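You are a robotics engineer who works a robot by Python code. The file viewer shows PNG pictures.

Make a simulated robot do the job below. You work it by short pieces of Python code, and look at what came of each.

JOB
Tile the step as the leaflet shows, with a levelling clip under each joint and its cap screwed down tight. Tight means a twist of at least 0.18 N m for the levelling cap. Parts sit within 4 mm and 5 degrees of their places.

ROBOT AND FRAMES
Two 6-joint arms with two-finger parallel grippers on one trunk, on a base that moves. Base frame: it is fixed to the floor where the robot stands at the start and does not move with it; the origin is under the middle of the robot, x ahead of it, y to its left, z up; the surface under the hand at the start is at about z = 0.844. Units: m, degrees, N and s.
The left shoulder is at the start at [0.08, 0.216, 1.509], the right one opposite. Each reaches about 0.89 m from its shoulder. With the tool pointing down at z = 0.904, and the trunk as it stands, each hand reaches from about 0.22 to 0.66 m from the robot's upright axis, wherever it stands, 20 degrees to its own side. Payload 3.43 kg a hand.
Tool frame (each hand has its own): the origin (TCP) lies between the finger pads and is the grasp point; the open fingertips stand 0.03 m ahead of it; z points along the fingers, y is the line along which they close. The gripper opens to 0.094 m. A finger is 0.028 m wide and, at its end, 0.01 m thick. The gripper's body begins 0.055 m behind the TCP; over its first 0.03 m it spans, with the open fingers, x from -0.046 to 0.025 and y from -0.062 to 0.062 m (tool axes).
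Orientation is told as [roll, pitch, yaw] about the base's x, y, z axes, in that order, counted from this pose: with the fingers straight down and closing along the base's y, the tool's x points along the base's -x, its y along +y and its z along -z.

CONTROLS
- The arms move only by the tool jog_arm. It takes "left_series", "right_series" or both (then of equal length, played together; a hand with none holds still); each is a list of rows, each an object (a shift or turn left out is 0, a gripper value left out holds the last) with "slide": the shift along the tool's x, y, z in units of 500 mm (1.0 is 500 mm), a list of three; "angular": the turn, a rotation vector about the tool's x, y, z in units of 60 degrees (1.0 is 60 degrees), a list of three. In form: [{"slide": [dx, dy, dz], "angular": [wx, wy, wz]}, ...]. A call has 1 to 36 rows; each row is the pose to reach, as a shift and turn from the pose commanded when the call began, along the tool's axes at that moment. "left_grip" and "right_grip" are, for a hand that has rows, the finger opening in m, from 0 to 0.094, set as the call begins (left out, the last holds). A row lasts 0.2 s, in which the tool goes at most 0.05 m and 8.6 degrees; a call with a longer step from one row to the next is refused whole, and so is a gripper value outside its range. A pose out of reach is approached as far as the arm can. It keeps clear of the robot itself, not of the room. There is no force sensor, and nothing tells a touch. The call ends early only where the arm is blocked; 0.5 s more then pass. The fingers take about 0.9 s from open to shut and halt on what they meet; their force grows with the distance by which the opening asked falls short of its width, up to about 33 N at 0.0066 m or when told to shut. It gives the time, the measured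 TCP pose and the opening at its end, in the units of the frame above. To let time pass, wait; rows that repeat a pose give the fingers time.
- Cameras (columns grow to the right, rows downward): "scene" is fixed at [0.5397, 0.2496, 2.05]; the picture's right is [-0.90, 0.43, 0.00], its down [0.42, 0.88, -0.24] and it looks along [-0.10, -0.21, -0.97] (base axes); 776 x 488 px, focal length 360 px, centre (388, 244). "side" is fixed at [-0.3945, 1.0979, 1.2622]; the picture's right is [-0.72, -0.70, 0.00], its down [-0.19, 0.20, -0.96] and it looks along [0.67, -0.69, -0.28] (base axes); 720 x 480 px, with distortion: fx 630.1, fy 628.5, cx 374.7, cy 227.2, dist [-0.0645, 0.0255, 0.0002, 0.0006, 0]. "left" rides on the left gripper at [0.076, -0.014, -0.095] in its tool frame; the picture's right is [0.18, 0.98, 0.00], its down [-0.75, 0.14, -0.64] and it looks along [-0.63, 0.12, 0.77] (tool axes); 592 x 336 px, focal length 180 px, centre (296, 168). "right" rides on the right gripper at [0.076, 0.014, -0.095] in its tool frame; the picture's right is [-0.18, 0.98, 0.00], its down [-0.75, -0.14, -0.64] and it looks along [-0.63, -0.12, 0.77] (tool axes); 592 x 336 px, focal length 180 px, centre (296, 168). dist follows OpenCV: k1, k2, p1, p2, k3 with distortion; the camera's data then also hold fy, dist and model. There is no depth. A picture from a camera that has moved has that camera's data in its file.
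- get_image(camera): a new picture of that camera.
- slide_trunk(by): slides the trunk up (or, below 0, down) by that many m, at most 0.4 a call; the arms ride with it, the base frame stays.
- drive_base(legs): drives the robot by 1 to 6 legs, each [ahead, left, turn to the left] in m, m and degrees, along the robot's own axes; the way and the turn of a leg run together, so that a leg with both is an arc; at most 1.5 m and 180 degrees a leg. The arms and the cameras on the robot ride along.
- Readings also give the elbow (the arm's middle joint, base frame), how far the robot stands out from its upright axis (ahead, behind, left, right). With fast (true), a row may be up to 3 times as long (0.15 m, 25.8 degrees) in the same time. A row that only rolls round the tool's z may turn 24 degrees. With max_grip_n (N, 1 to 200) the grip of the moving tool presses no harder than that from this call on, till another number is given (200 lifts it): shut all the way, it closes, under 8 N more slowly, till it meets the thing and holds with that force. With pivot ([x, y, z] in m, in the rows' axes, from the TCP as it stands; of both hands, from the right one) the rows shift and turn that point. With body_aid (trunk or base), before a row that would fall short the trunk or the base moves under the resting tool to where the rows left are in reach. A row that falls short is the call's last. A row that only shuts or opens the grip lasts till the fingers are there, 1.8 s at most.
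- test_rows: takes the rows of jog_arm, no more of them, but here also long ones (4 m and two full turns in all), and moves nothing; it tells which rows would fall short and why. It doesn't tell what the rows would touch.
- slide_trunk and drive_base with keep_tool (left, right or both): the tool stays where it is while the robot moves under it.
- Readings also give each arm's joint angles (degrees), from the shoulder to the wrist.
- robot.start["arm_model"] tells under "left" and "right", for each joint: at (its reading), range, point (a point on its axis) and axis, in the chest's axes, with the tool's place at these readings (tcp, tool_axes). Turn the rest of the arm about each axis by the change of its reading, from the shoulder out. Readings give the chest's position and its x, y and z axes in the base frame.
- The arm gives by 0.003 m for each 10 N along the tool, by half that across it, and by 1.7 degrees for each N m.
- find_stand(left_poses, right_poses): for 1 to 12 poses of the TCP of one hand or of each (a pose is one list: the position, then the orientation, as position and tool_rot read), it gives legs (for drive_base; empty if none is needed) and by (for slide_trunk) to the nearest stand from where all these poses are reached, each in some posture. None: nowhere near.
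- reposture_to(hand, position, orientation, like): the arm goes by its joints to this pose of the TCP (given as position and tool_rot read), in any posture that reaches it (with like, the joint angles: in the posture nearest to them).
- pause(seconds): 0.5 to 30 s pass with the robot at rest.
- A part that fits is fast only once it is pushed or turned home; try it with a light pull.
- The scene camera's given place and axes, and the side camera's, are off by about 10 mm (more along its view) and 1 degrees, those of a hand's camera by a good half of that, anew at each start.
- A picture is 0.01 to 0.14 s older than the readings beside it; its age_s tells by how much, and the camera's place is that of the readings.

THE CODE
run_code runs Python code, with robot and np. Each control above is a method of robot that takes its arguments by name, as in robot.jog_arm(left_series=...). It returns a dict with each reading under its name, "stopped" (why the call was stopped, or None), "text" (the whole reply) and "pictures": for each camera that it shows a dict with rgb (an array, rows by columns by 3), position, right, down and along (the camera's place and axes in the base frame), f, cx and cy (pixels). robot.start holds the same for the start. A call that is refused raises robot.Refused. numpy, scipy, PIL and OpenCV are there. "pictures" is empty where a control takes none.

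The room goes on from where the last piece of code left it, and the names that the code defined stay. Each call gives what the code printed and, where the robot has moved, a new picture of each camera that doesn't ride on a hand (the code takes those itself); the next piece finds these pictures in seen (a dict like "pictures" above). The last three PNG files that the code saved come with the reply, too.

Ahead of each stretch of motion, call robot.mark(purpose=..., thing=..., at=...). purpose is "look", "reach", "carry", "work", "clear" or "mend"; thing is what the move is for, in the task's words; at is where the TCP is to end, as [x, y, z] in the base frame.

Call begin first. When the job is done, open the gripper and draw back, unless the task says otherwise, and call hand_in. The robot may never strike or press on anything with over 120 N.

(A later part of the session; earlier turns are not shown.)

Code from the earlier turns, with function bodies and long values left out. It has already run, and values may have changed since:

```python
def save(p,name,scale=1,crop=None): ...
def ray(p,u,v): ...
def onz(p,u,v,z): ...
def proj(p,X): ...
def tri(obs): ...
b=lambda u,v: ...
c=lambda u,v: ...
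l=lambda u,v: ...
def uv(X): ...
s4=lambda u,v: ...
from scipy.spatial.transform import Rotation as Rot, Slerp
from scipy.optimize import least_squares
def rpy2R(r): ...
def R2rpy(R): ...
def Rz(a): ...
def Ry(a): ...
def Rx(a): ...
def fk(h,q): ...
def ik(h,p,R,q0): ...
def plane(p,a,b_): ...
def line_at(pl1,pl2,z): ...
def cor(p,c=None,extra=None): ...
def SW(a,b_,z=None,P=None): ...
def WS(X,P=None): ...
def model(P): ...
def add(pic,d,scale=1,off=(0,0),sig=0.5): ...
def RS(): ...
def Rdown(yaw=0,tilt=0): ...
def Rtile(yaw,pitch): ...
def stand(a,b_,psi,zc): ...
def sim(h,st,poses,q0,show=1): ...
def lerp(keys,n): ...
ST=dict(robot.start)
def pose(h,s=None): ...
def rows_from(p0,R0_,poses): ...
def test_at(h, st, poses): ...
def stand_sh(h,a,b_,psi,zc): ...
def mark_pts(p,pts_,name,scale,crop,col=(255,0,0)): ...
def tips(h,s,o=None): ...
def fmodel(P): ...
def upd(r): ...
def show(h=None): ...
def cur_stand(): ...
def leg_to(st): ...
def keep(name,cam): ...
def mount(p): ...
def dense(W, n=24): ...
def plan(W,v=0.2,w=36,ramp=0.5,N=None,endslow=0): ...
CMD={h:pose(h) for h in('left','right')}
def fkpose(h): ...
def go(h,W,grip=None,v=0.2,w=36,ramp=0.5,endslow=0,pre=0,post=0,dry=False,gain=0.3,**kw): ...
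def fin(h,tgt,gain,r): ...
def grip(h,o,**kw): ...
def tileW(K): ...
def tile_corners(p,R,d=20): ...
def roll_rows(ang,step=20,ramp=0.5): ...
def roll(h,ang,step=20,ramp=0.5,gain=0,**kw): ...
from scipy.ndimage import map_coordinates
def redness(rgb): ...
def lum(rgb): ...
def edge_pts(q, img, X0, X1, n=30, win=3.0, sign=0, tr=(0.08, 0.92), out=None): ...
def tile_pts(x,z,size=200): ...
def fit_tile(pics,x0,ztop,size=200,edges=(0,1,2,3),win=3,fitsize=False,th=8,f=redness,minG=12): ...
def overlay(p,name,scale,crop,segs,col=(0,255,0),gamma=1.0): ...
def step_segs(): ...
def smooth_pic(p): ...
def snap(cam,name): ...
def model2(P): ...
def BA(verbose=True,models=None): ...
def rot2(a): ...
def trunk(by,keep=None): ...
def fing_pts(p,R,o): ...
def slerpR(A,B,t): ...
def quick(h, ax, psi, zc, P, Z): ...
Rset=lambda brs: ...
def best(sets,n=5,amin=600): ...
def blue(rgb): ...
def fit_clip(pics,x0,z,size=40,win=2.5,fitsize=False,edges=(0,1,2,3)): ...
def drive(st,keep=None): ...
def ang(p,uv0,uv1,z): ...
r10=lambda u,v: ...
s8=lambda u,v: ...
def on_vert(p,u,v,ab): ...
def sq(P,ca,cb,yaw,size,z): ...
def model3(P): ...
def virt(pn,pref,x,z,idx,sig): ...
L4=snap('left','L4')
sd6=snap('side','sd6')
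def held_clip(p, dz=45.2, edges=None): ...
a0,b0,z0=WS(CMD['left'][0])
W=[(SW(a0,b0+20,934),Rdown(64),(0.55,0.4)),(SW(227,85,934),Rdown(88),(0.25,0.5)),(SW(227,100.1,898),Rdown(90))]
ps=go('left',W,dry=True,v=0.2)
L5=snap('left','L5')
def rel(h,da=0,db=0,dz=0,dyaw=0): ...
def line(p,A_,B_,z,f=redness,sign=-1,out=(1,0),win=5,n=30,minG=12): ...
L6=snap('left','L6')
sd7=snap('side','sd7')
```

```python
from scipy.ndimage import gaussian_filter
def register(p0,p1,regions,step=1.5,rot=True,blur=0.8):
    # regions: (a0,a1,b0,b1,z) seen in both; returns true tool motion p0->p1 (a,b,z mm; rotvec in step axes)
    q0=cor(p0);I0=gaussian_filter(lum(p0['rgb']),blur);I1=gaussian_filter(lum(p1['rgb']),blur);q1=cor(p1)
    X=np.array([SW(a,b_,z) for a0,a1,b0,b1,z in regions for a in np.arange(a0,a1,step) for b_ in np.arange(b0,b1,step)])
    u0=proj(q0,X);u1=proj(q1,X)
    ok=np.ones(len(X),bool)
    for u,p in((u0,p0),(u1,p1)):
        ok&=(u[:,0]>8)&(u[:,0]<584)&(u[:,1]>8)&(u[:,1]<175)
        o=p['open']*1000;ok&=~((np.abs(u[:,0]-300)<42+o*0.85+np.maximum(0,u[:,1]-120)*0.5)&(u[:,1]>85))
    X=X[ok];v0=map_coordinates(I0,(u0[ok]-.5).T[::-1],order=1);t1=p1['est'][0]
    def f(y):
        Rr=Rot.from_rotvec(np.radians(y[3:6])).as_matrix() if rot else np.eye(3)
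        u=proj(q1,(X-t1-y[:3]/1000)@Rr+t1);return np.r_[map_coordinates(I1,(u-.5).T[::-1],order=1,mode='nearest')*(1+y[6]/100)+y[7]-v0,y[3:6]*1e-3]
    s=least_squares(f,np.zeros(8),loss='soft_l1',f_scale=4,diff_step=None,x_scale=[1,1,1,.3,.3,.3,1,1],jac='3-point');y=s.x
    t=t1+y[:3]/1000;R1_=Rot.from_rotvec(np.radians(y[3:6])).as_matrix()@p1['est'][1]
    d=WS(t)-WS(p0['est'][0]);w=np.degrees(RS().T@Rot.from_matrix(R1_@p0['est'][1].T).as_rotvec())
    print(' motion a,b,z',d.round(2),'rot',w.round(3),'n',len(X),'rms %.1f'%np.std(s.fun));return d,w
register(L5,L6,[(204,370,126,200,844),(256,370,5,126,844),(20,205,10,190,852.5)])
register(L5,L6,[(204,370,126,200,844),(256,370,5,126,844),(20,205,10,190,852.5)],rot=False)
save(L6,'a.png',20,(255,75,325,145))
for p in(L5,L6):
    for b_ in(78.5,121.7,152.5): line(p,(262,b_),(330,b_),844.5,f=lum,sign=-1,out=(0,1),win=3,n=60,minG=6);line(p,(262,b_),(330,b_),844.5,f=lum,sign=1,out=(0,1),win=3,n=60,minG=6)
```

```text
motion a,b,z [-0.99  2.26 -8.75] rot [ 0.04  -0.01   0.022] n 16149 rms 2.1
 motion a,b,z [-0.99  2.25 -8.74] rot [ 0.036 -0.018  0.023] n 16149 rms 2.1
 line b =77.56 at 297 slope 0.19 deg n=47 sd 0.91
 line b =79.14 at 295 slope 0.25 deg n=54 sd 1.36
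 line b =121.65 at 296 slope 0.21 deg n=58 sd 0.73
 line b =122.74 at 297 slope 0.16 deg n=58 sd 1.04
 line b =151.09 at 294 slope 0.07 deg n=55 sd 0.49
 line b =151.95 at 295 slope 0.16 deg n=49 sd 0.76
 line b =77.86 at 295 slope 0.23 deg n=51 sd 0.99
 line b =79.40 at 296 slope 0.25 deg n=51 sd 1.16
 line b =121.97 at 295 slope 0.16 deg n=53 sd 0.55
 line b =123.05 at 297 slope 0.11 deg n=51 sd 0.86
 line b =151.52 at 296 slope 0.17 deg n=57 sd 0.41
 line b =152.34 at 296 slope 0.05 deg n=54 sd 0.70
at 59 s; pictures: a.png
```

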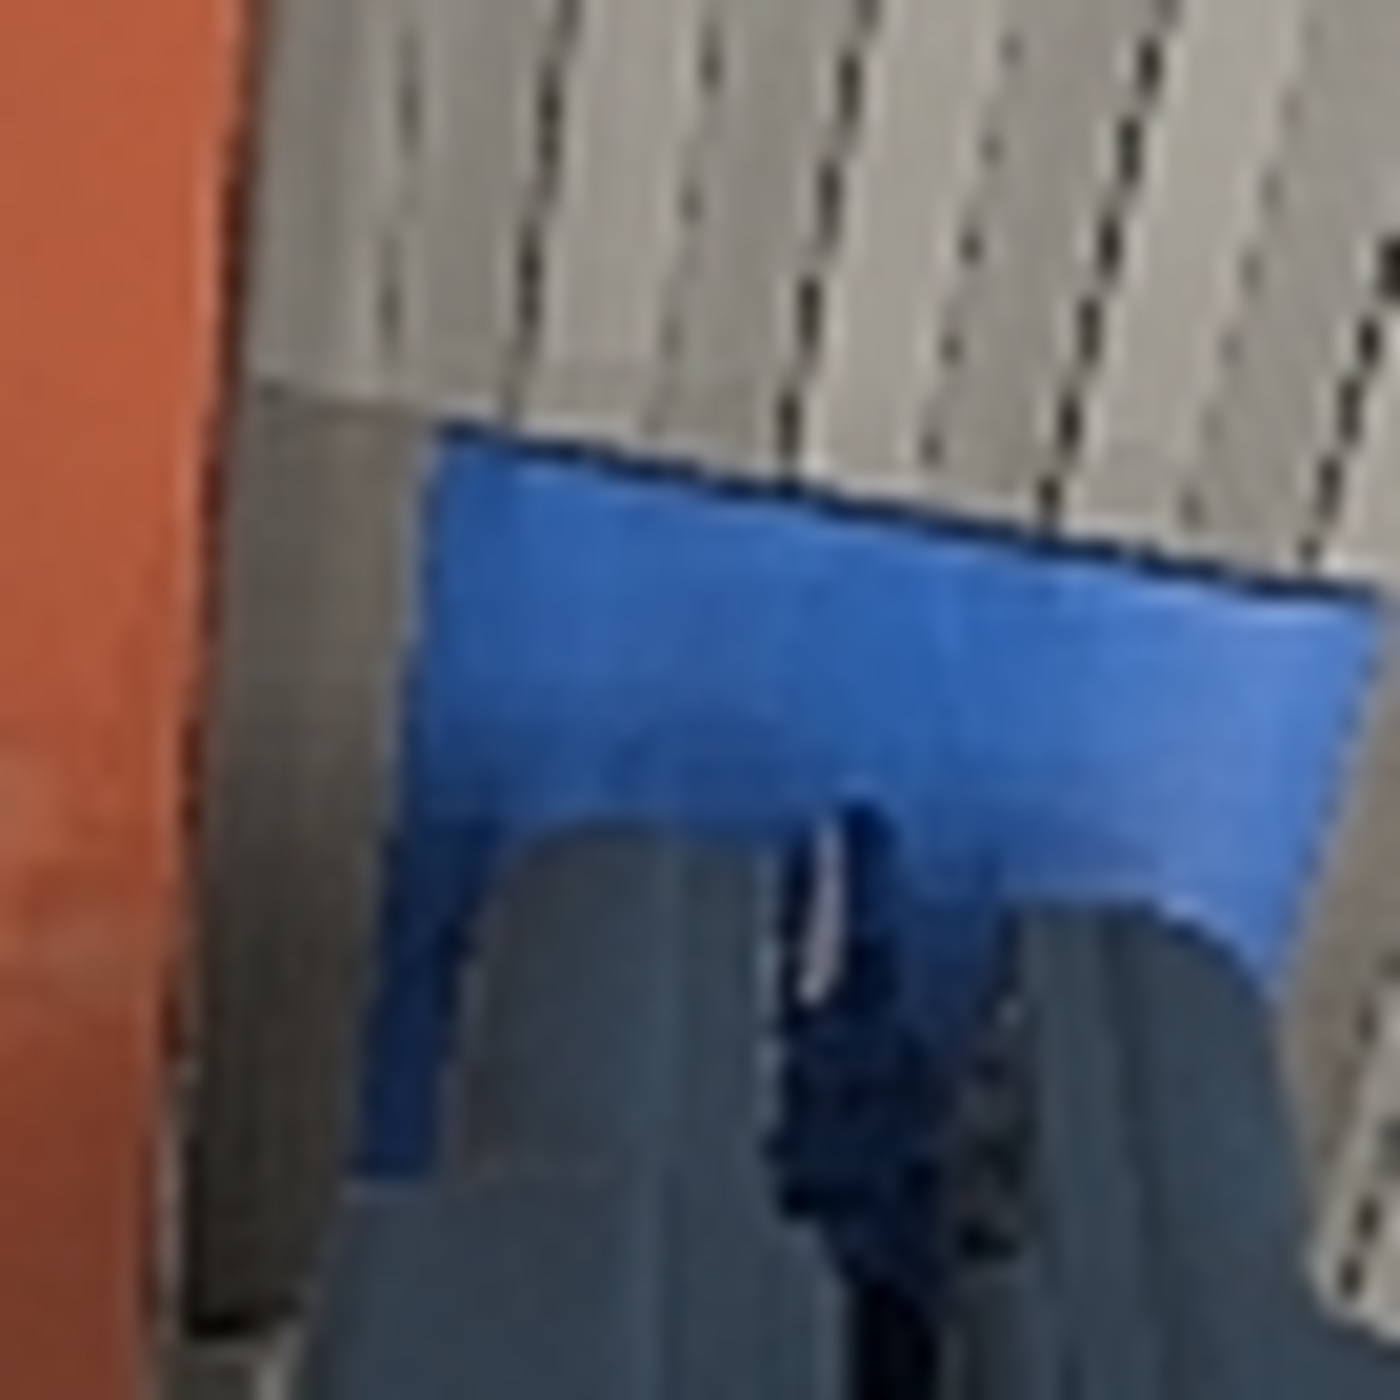

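```python
r=go('left',[rel('left',-1.5,-1.6,-2.0)],v=0.02,ramp=0.2,gain=0)
L7=snap('left','L7');print(WS(L7['est'][0]));held_clip(L7);save(L7,'a.png',20,(255,75,325,145))
REG=[(204,370,126,200,844),(256,370,5,126,844),(20,195,10,190,852.5)]
register(L6,L7,REG);
```

```text
left at [226.  100.3 889.9] off(a,b,z) [0.9 2.  4.1] rot off [-0.02 -0.02  0.12] open 0.0081 q [-1.1, 2.5, 0.0, 99.3, 0.1, -101.7, 123.9] t 59.9
[226.667  100.5966 890.1998]
tile a,b,yaw,size [226.47 101.83  90.02  39.8 ] edge res [(1, 13, 0.2), (2, 30, -0.01), (3, 13, 0.21)]
 in hand: x,y [1.23 0.2 ] yaw -0.14
 motion a,b,z [-0.15 -0.01 -0.05] rot [-0.033  0.037 -0.014] n 16308 rms 1.2
at 60 s; pictures: scene, side, a.png
```

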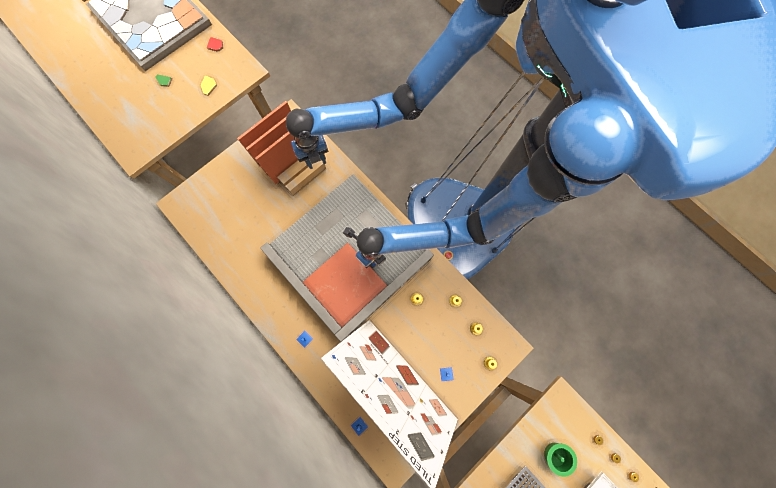

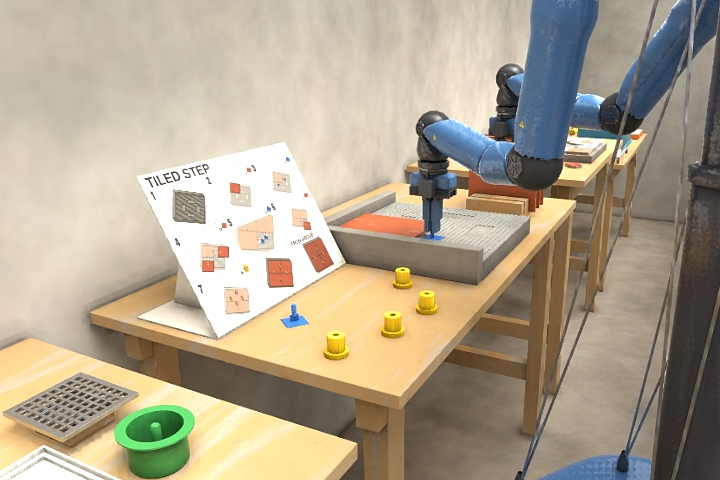

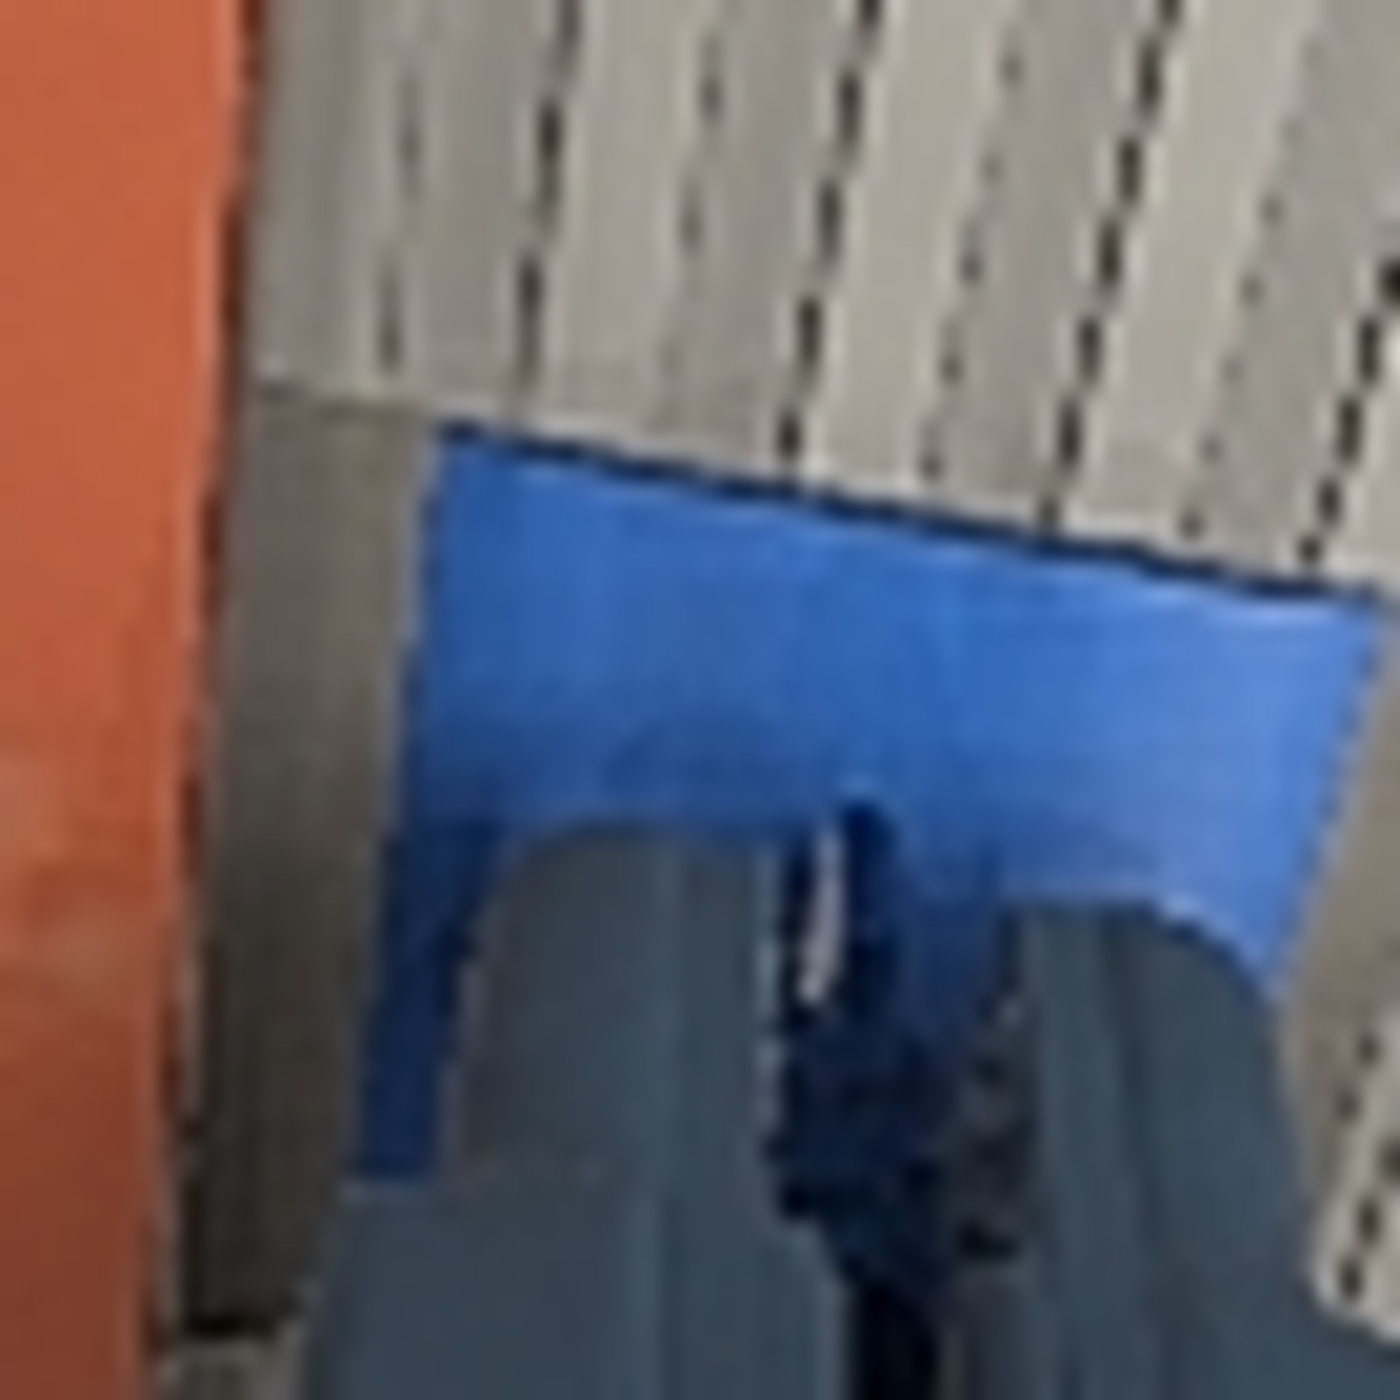

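```python
robot.mark(purpose='work',thing='levelling clip',at=SW(201,100,890).tolist())
print(WS(CMD['left'][0]))
r=go('left',[rel('left',-1,0.4,3.2),rel('left',-11.5,0.4,3.2)],v=0.025,ramp=0.3,gain=0)
L8=snap('left','L8');print(WS(L8['est'][0]));overlay(L8,'a.png',8,(200,40,380,200),step_segs());
register(L7,L8,REG);e=line(L8,(200,130),(200,175),852.5)
```

```text
[225.1372  98.2534 885.8   ]
left at [214.8  98.6 890.8] off(a,b,z) [ 1.1 -0.   1.8] rot off [-0.12 -0.02  0.12] open 0.0081 q [0.1, 4.2, 0.0, 97.4, 0.1, -101.4, 122.7] t 61.2
[214.434   98.8862 890.8571]
 motion a,b,z [-13.03  -1.02  -0.09] rot [-0.068  0.079  0.052] n 15797 rms 2.7
 line a =199.59 at 152 slope 0.02 deg n=30 sd 0.08
at 61 s; pictures: scene, side, a.png
```

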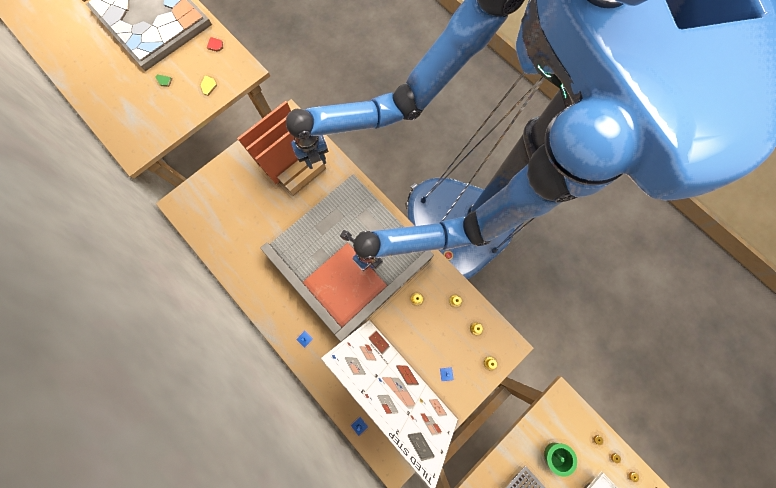

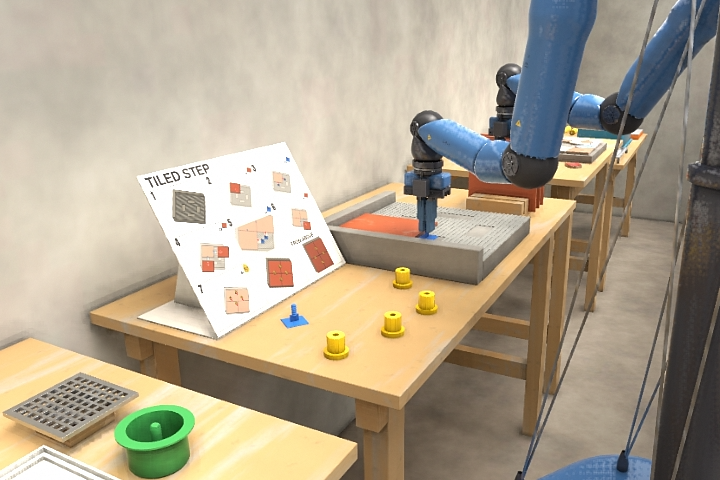

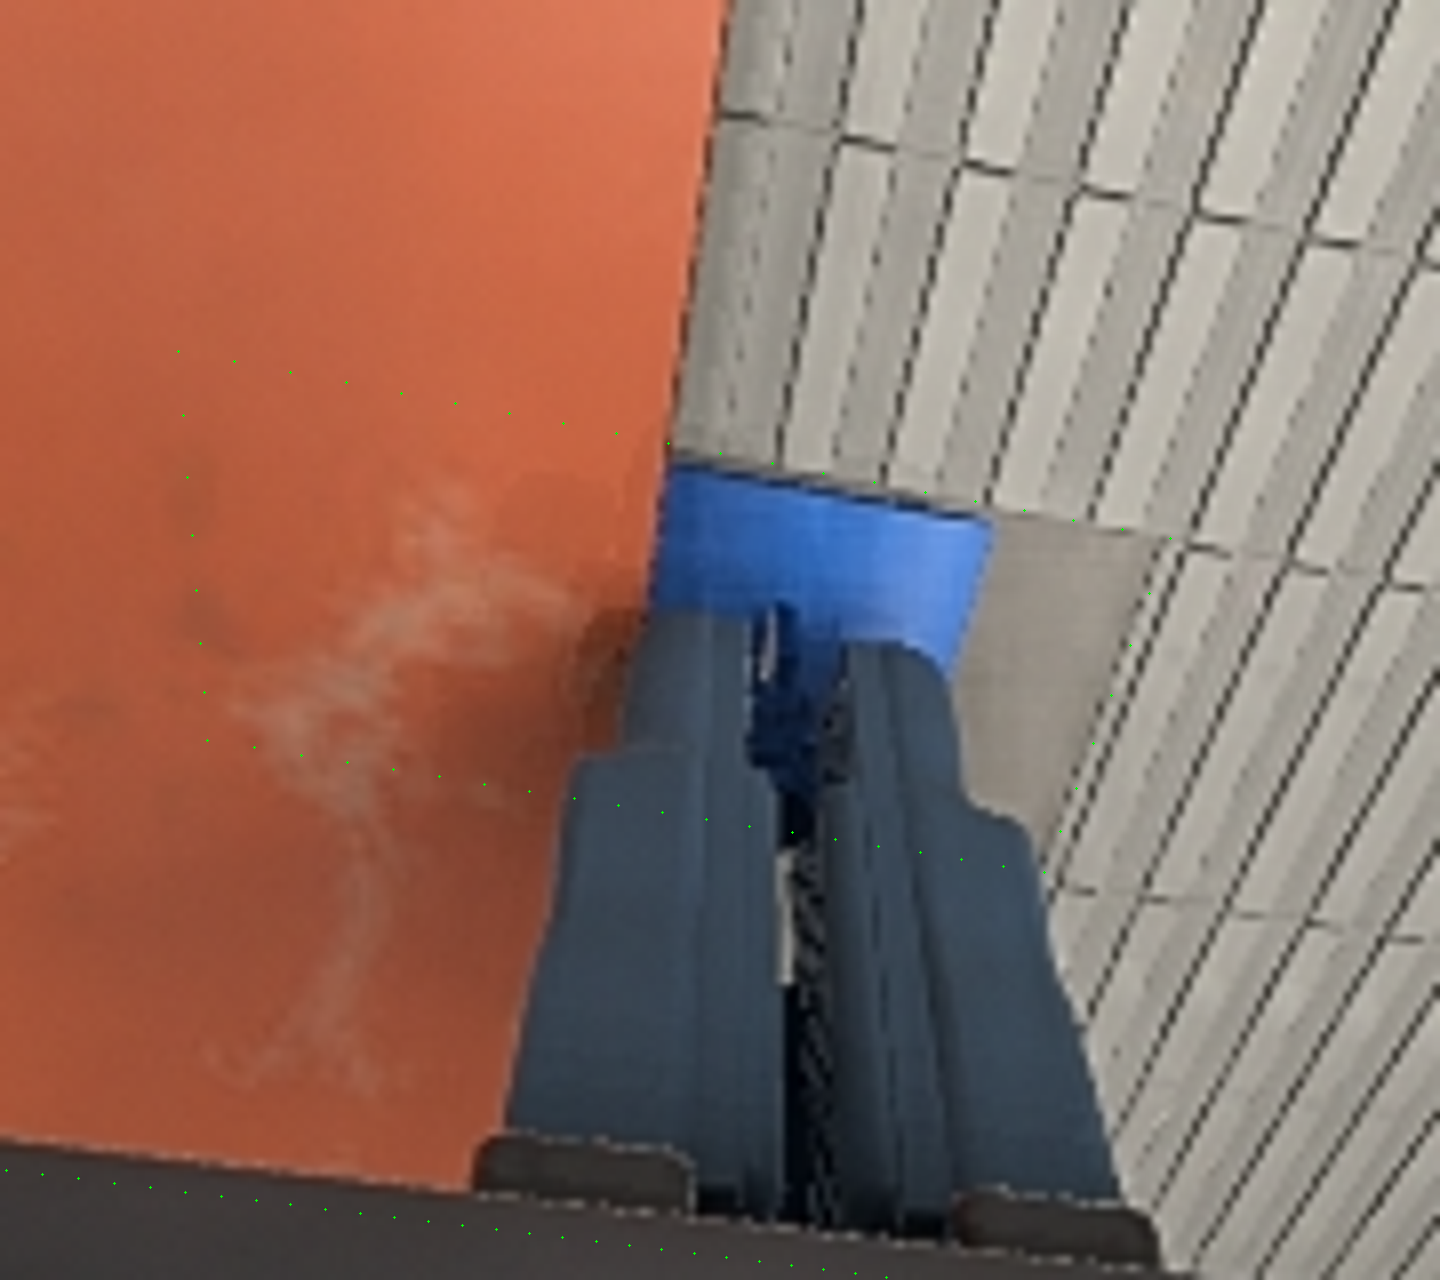

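```python
r=go('left',[rel('left',-14.2,-0.2,0.2)],v=0.025,ramp=0.3,gain=0)
L9=snap('left','L9');print(WS(L9['est'][0]));overlay(L9,'a.png',14,(250,70,350,160),step_segs());
register(L8,L9,REG);e=line(L9,(200,130),(200,175),852.5);line(L9,(222,104),(222,119),845,f=blue);line(L9,(204,120),(220,120),845,f=blue,out=(0,1))
```

```text
left at [201.7  97.9 889.5] off(a,b,z) [ 2.3 -0.5  0.3] rot off [-0.02  0.18  0.22] open 0.0081 q [1.2, 5.9, 0.0, 95.4, 0.1, -101.2, 121.6] t 62.4
[201.1992  97.9501 890.6271]
 motion a,b,z [-13.23  -1.1   -0.14] rot [0.009 0.128 0.016] n 15843 rms 3.0
 line a =199.62 at 152 slope -0.08 deg n=30 sd 0.07
 line a =220.95 at 112 slope -0.10 deg n=30 sd 0.06
 line b =119.29 at 212 slope 0.65 deg n=30 sd 0.07
at 62 s; pictures: scene, side, a.png
```

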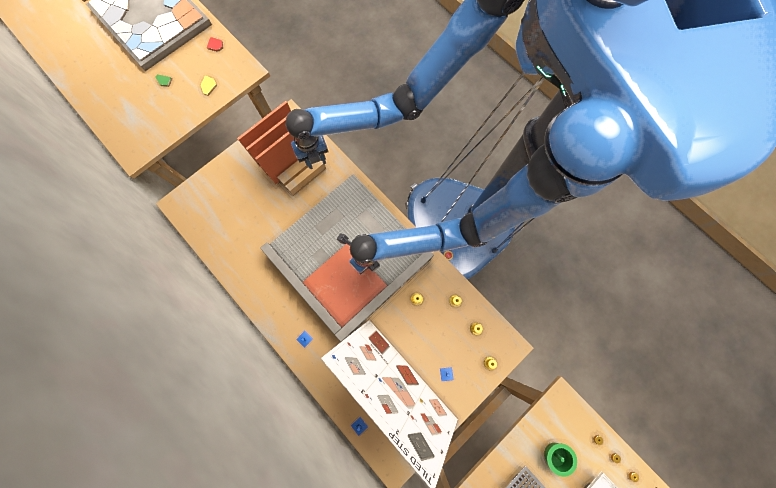

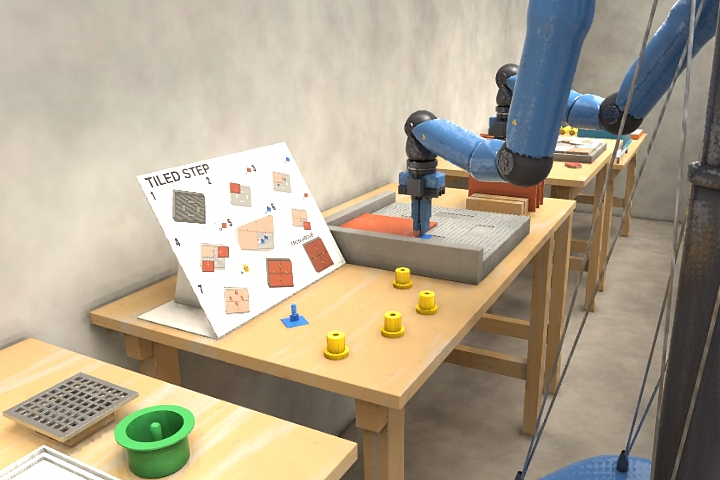

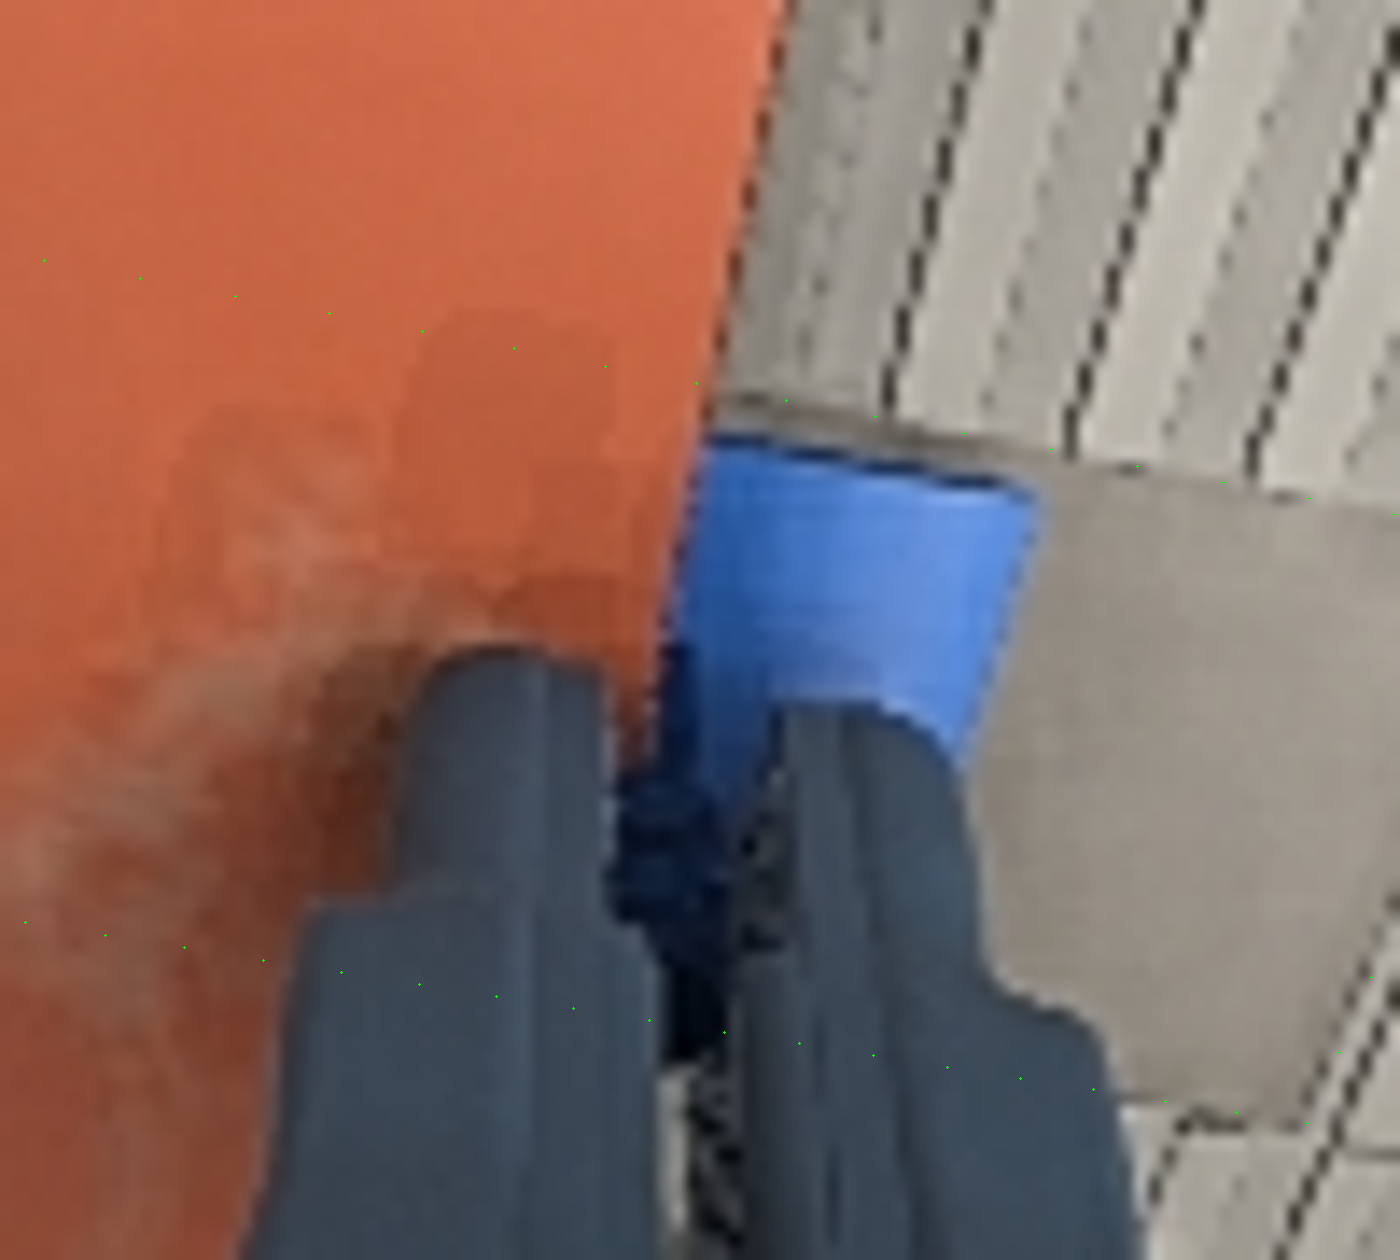

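```python
a0,b0,z0=WS(CMD['left'][0])
robot.mark(purpose='clear',thing='levelling clip',at=SW(a0,b0,930).tolist())
r=grip('left',0.03)
robot.mark(purpose='reach',thing='levelling clip',at=SW(148.9,-338.6,848).tolist())
W=[(SW(a0+1,b0,936),Rdown(90),(0.45,0.1)),(SW(165,-290,925),Rdown(57),(0.3,0.5)),(SW(148.9,-338.6,882),Rdown(53))]
ps=go('left',W,dry=True,v=0.22);print([WS(p).round().tolist() for p,R in ps[:5]])
r=go('left',W,v=0.22,endslow=0.3,gain=0.3)
L10=snap('left','L10');print(WS(L10['est'][0]));save(L10,'a.png',2.5)
xB=fit_clip([L10],(148.9,-338.6,53),801.7,fitsize=True,win=5)
sc9=snap('scene','sc9');save(sc9,'b.png',8,(280,220,420,350))
```

```text
left at [198.8  99.  889.1] off(a,b,z) [-0.6  0.6 -0.1] rot off [-0.02  0.18  0.22] open 0.0298 q [1.1, 6.0, 0.0, 95.0, 0.1, -100.9, 121.6] t 63.4
14 rows every row is in reach
[[200.0, 98.0, 894.0], [200.0, 97.0, 922.0], [197.0, 60.0, 935.0], [193.0, 18.0, 934.0], [189.0, -24.0, 933.0]]
left at [ 150.2 -337.   882.9] off(a,b,z) [1.3 1.6 0.9] rot off [-0.38  0.16  0.1 ] open 0.0298 q [63.6, 15.3, 0.0, 81.6, 0.3, -97.2, 22.1] t 66.8
[ 149.379  -336.833   883.3558]
tile a,b,yaw,size [ 149.19 -339.33   53.43   39.88] edge res [(0, 30, -0.14), (1, 26, 0.12), (2, 30, -0.12), (3, 30, 0.04)]
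at 67 s; pictures: scene, side, a.png, b.png
```

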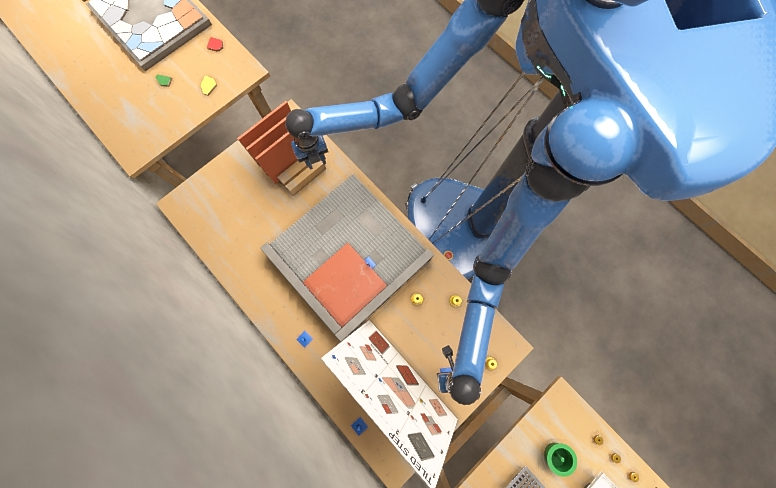

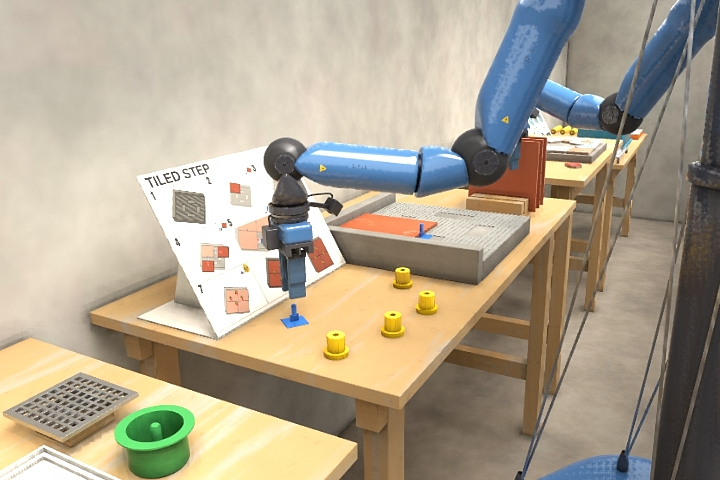

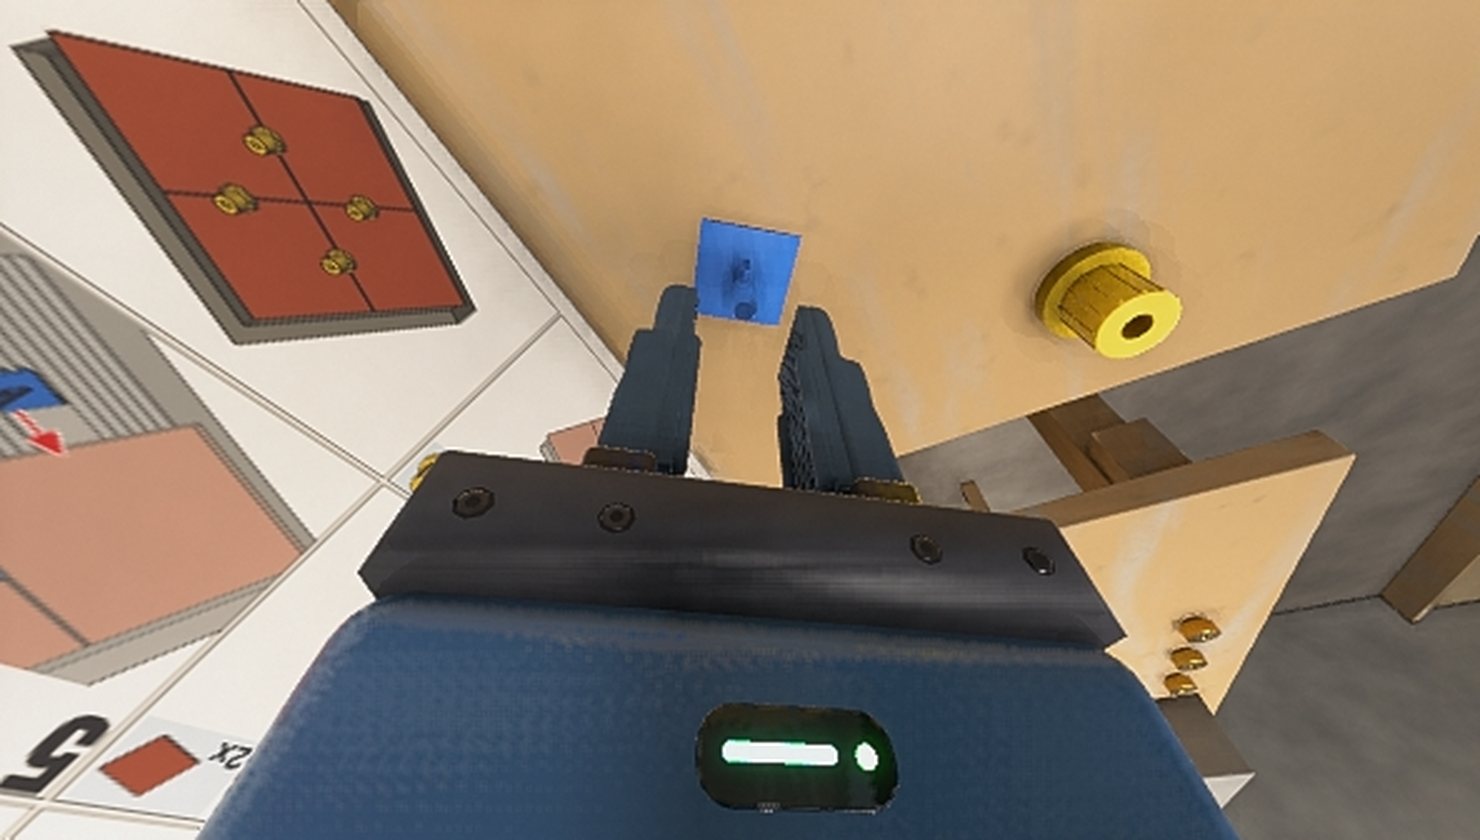

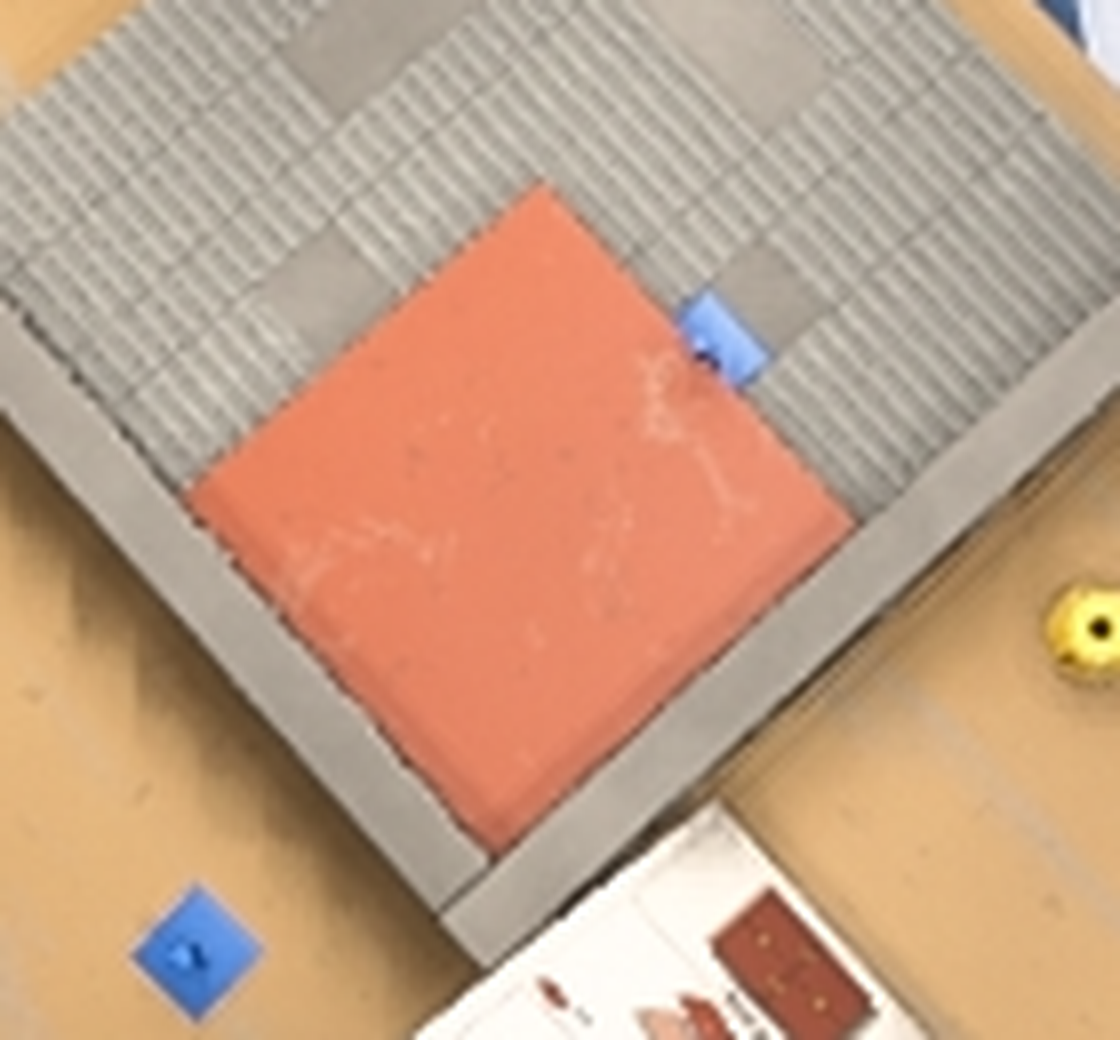

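```python
r=go('left',[(SW(149.3,-339.0,847.8),Rdown(53.4))],v=0.08,ramp=0.4,gain=0)
r=grip('left',0.0)
L11=snap('left','L11');print(WS(L11['est'][0]));xh,dh,yh=held_clip(L11)
assert 0.007<ST['left_opening']<0.009
a0,b0,z0=WS(CMD['left'][0])
robot.mark(purpose='carry',thing='levelling clip',at=SW(100.1,202,890).tolist())
t=np.array([100.1,227.3])-dh
W=[(SW(a0+3,b0+20,934),Rdown(51),(0.55,0.2)),(SW(t[0]+3,t[1]-20,934),Rdown(2),(0.15,0.5)),(SW(*t,897),Rdown(-yh))]
r=go('left',W,v=0.22,endslow=0.4,gain=0)
L12=snap('left','L12');print(WS(L12['est'][0]));held_clip(L12);overlay(L12,'a.png',8,(200,40,380,200),step_segs());
line(L12,(60,200),(170,200),852.5,out=(0,1))
```

```text
left at [ 148.8 -338.5  845.9] off(a,b,z) [-0.5  0.5 -1.9] rot off [ 0.02 -0.14 -0.4 ] open 0.0298 q [63.6, 15.6, 0.0, 74.7, 0.1, -90.1, 22.0] t 68.0
left at [ 149.  -338.3  846.1] off(a,b,z) [-0.3  0.7 -1.7] rot off [-0.06 -0.08 -0.4 ] open 0.008 q [63.6, 15.6, 0.0, 74.7, 0.0, -90.2, 22.1] t 69.4
[ 148.8712 -338.1499  846.6341]
tile a,b,yaw,size [ 148.54 -338.34   53.17   39.8 ] edge res [(1, 30, 0.02), (2, 30, 0.01), (3, 16, 0.03)]
 in hand: x,y [-0.35  0.15] yaw 0.17
left at [101.4 226.3 897.2] off(a,b,z) [ 0.9 -0.9  0.2] rot off [-0.   -0.3  -0.03] open 0.008 q [-4.9, 33.3, 0.0, 55.8, -0.2, -88.8, 37.2] t 73.4
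[101.9721 225.945  896.8706]
tile a,b,yaw,size [101.55 226.03   0.06  39.8 ] edge res [(1, 27, -0.01), (2, 30, 0.02), (3, 11, -0.02)]
 in hand: x,y [-0.42  0.08] yaw 0.31
 line b =200.97 at 132 slope 0.24 deg n=21 sd 0.11
at 73 s; pictures: scene, side, a.png
```

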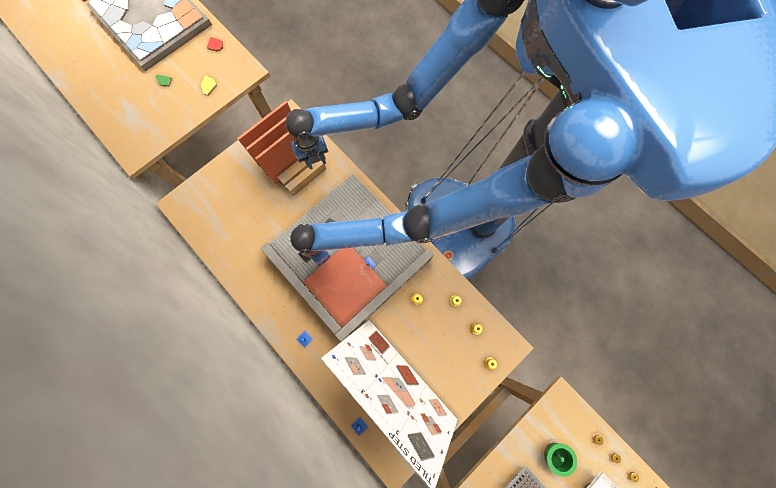

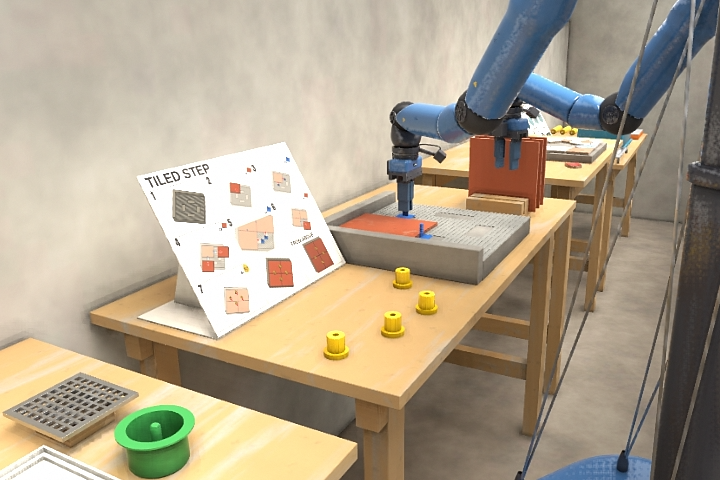

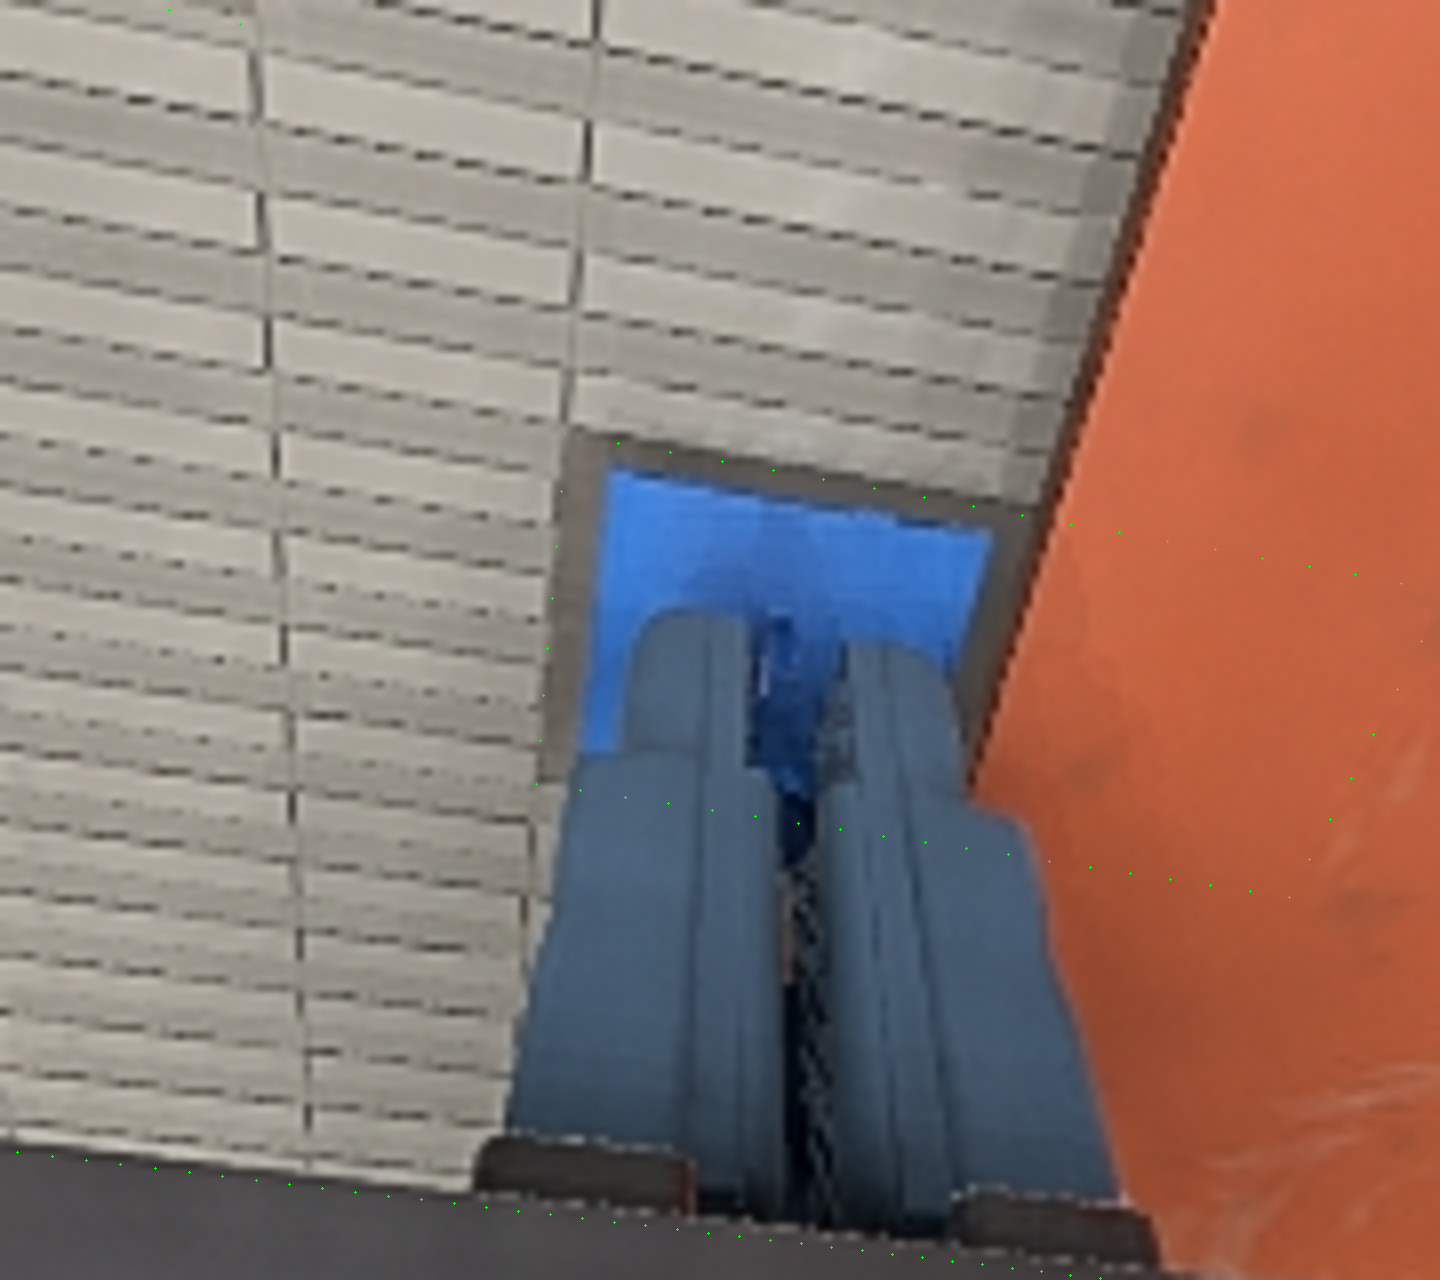

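```python
r=go('left',[rel('left',-0.2,0,-8.8)],v=0.03,ramp=0.3,gain=0)
L13=snap('left','L13');print(WS(L13['est'][0]));held_clip(L13,44.3);overlay(L13,'a.png',14,(250,70,350,160),step_segs());
REG1=[(5,75,206,370,844),(125,200,206,370,844),(75,125,255,370,844)]
register(L12,L13,REG1);line(L13,(120,200),(170,200),852.5,out=(0,1))
```

```text
left at [ 99.8 226.2 890.4] off(a,b,z) [-0.5 -0.9  2.2] rot off [-0.   -0.3  -0.03] open 0.008 q [-5.0, 33.6, 0.0, 53.9, -0.1, -87.3, 37.3] t 74.2
[100.5958 227.3621 889.7844]
tile a,b,yaw,size [100.52 227.52   0.19  39.8 ] edge res [(1, 27, 0.07), (2, 30, 0.01), (3, 11, 0.23)]
 in hand: x,y [-0.08  0.16] yaw 0.48
 motion a,b,z [-0.03  1.   -7.27] rot [ 0.003 -0.006  0.032] n 7330 rms 3.1
 line b =201.36 at 145 slope 0.10 deg n=30 sd 0.07
at 74 s; pictures: scene, side, a.png
```

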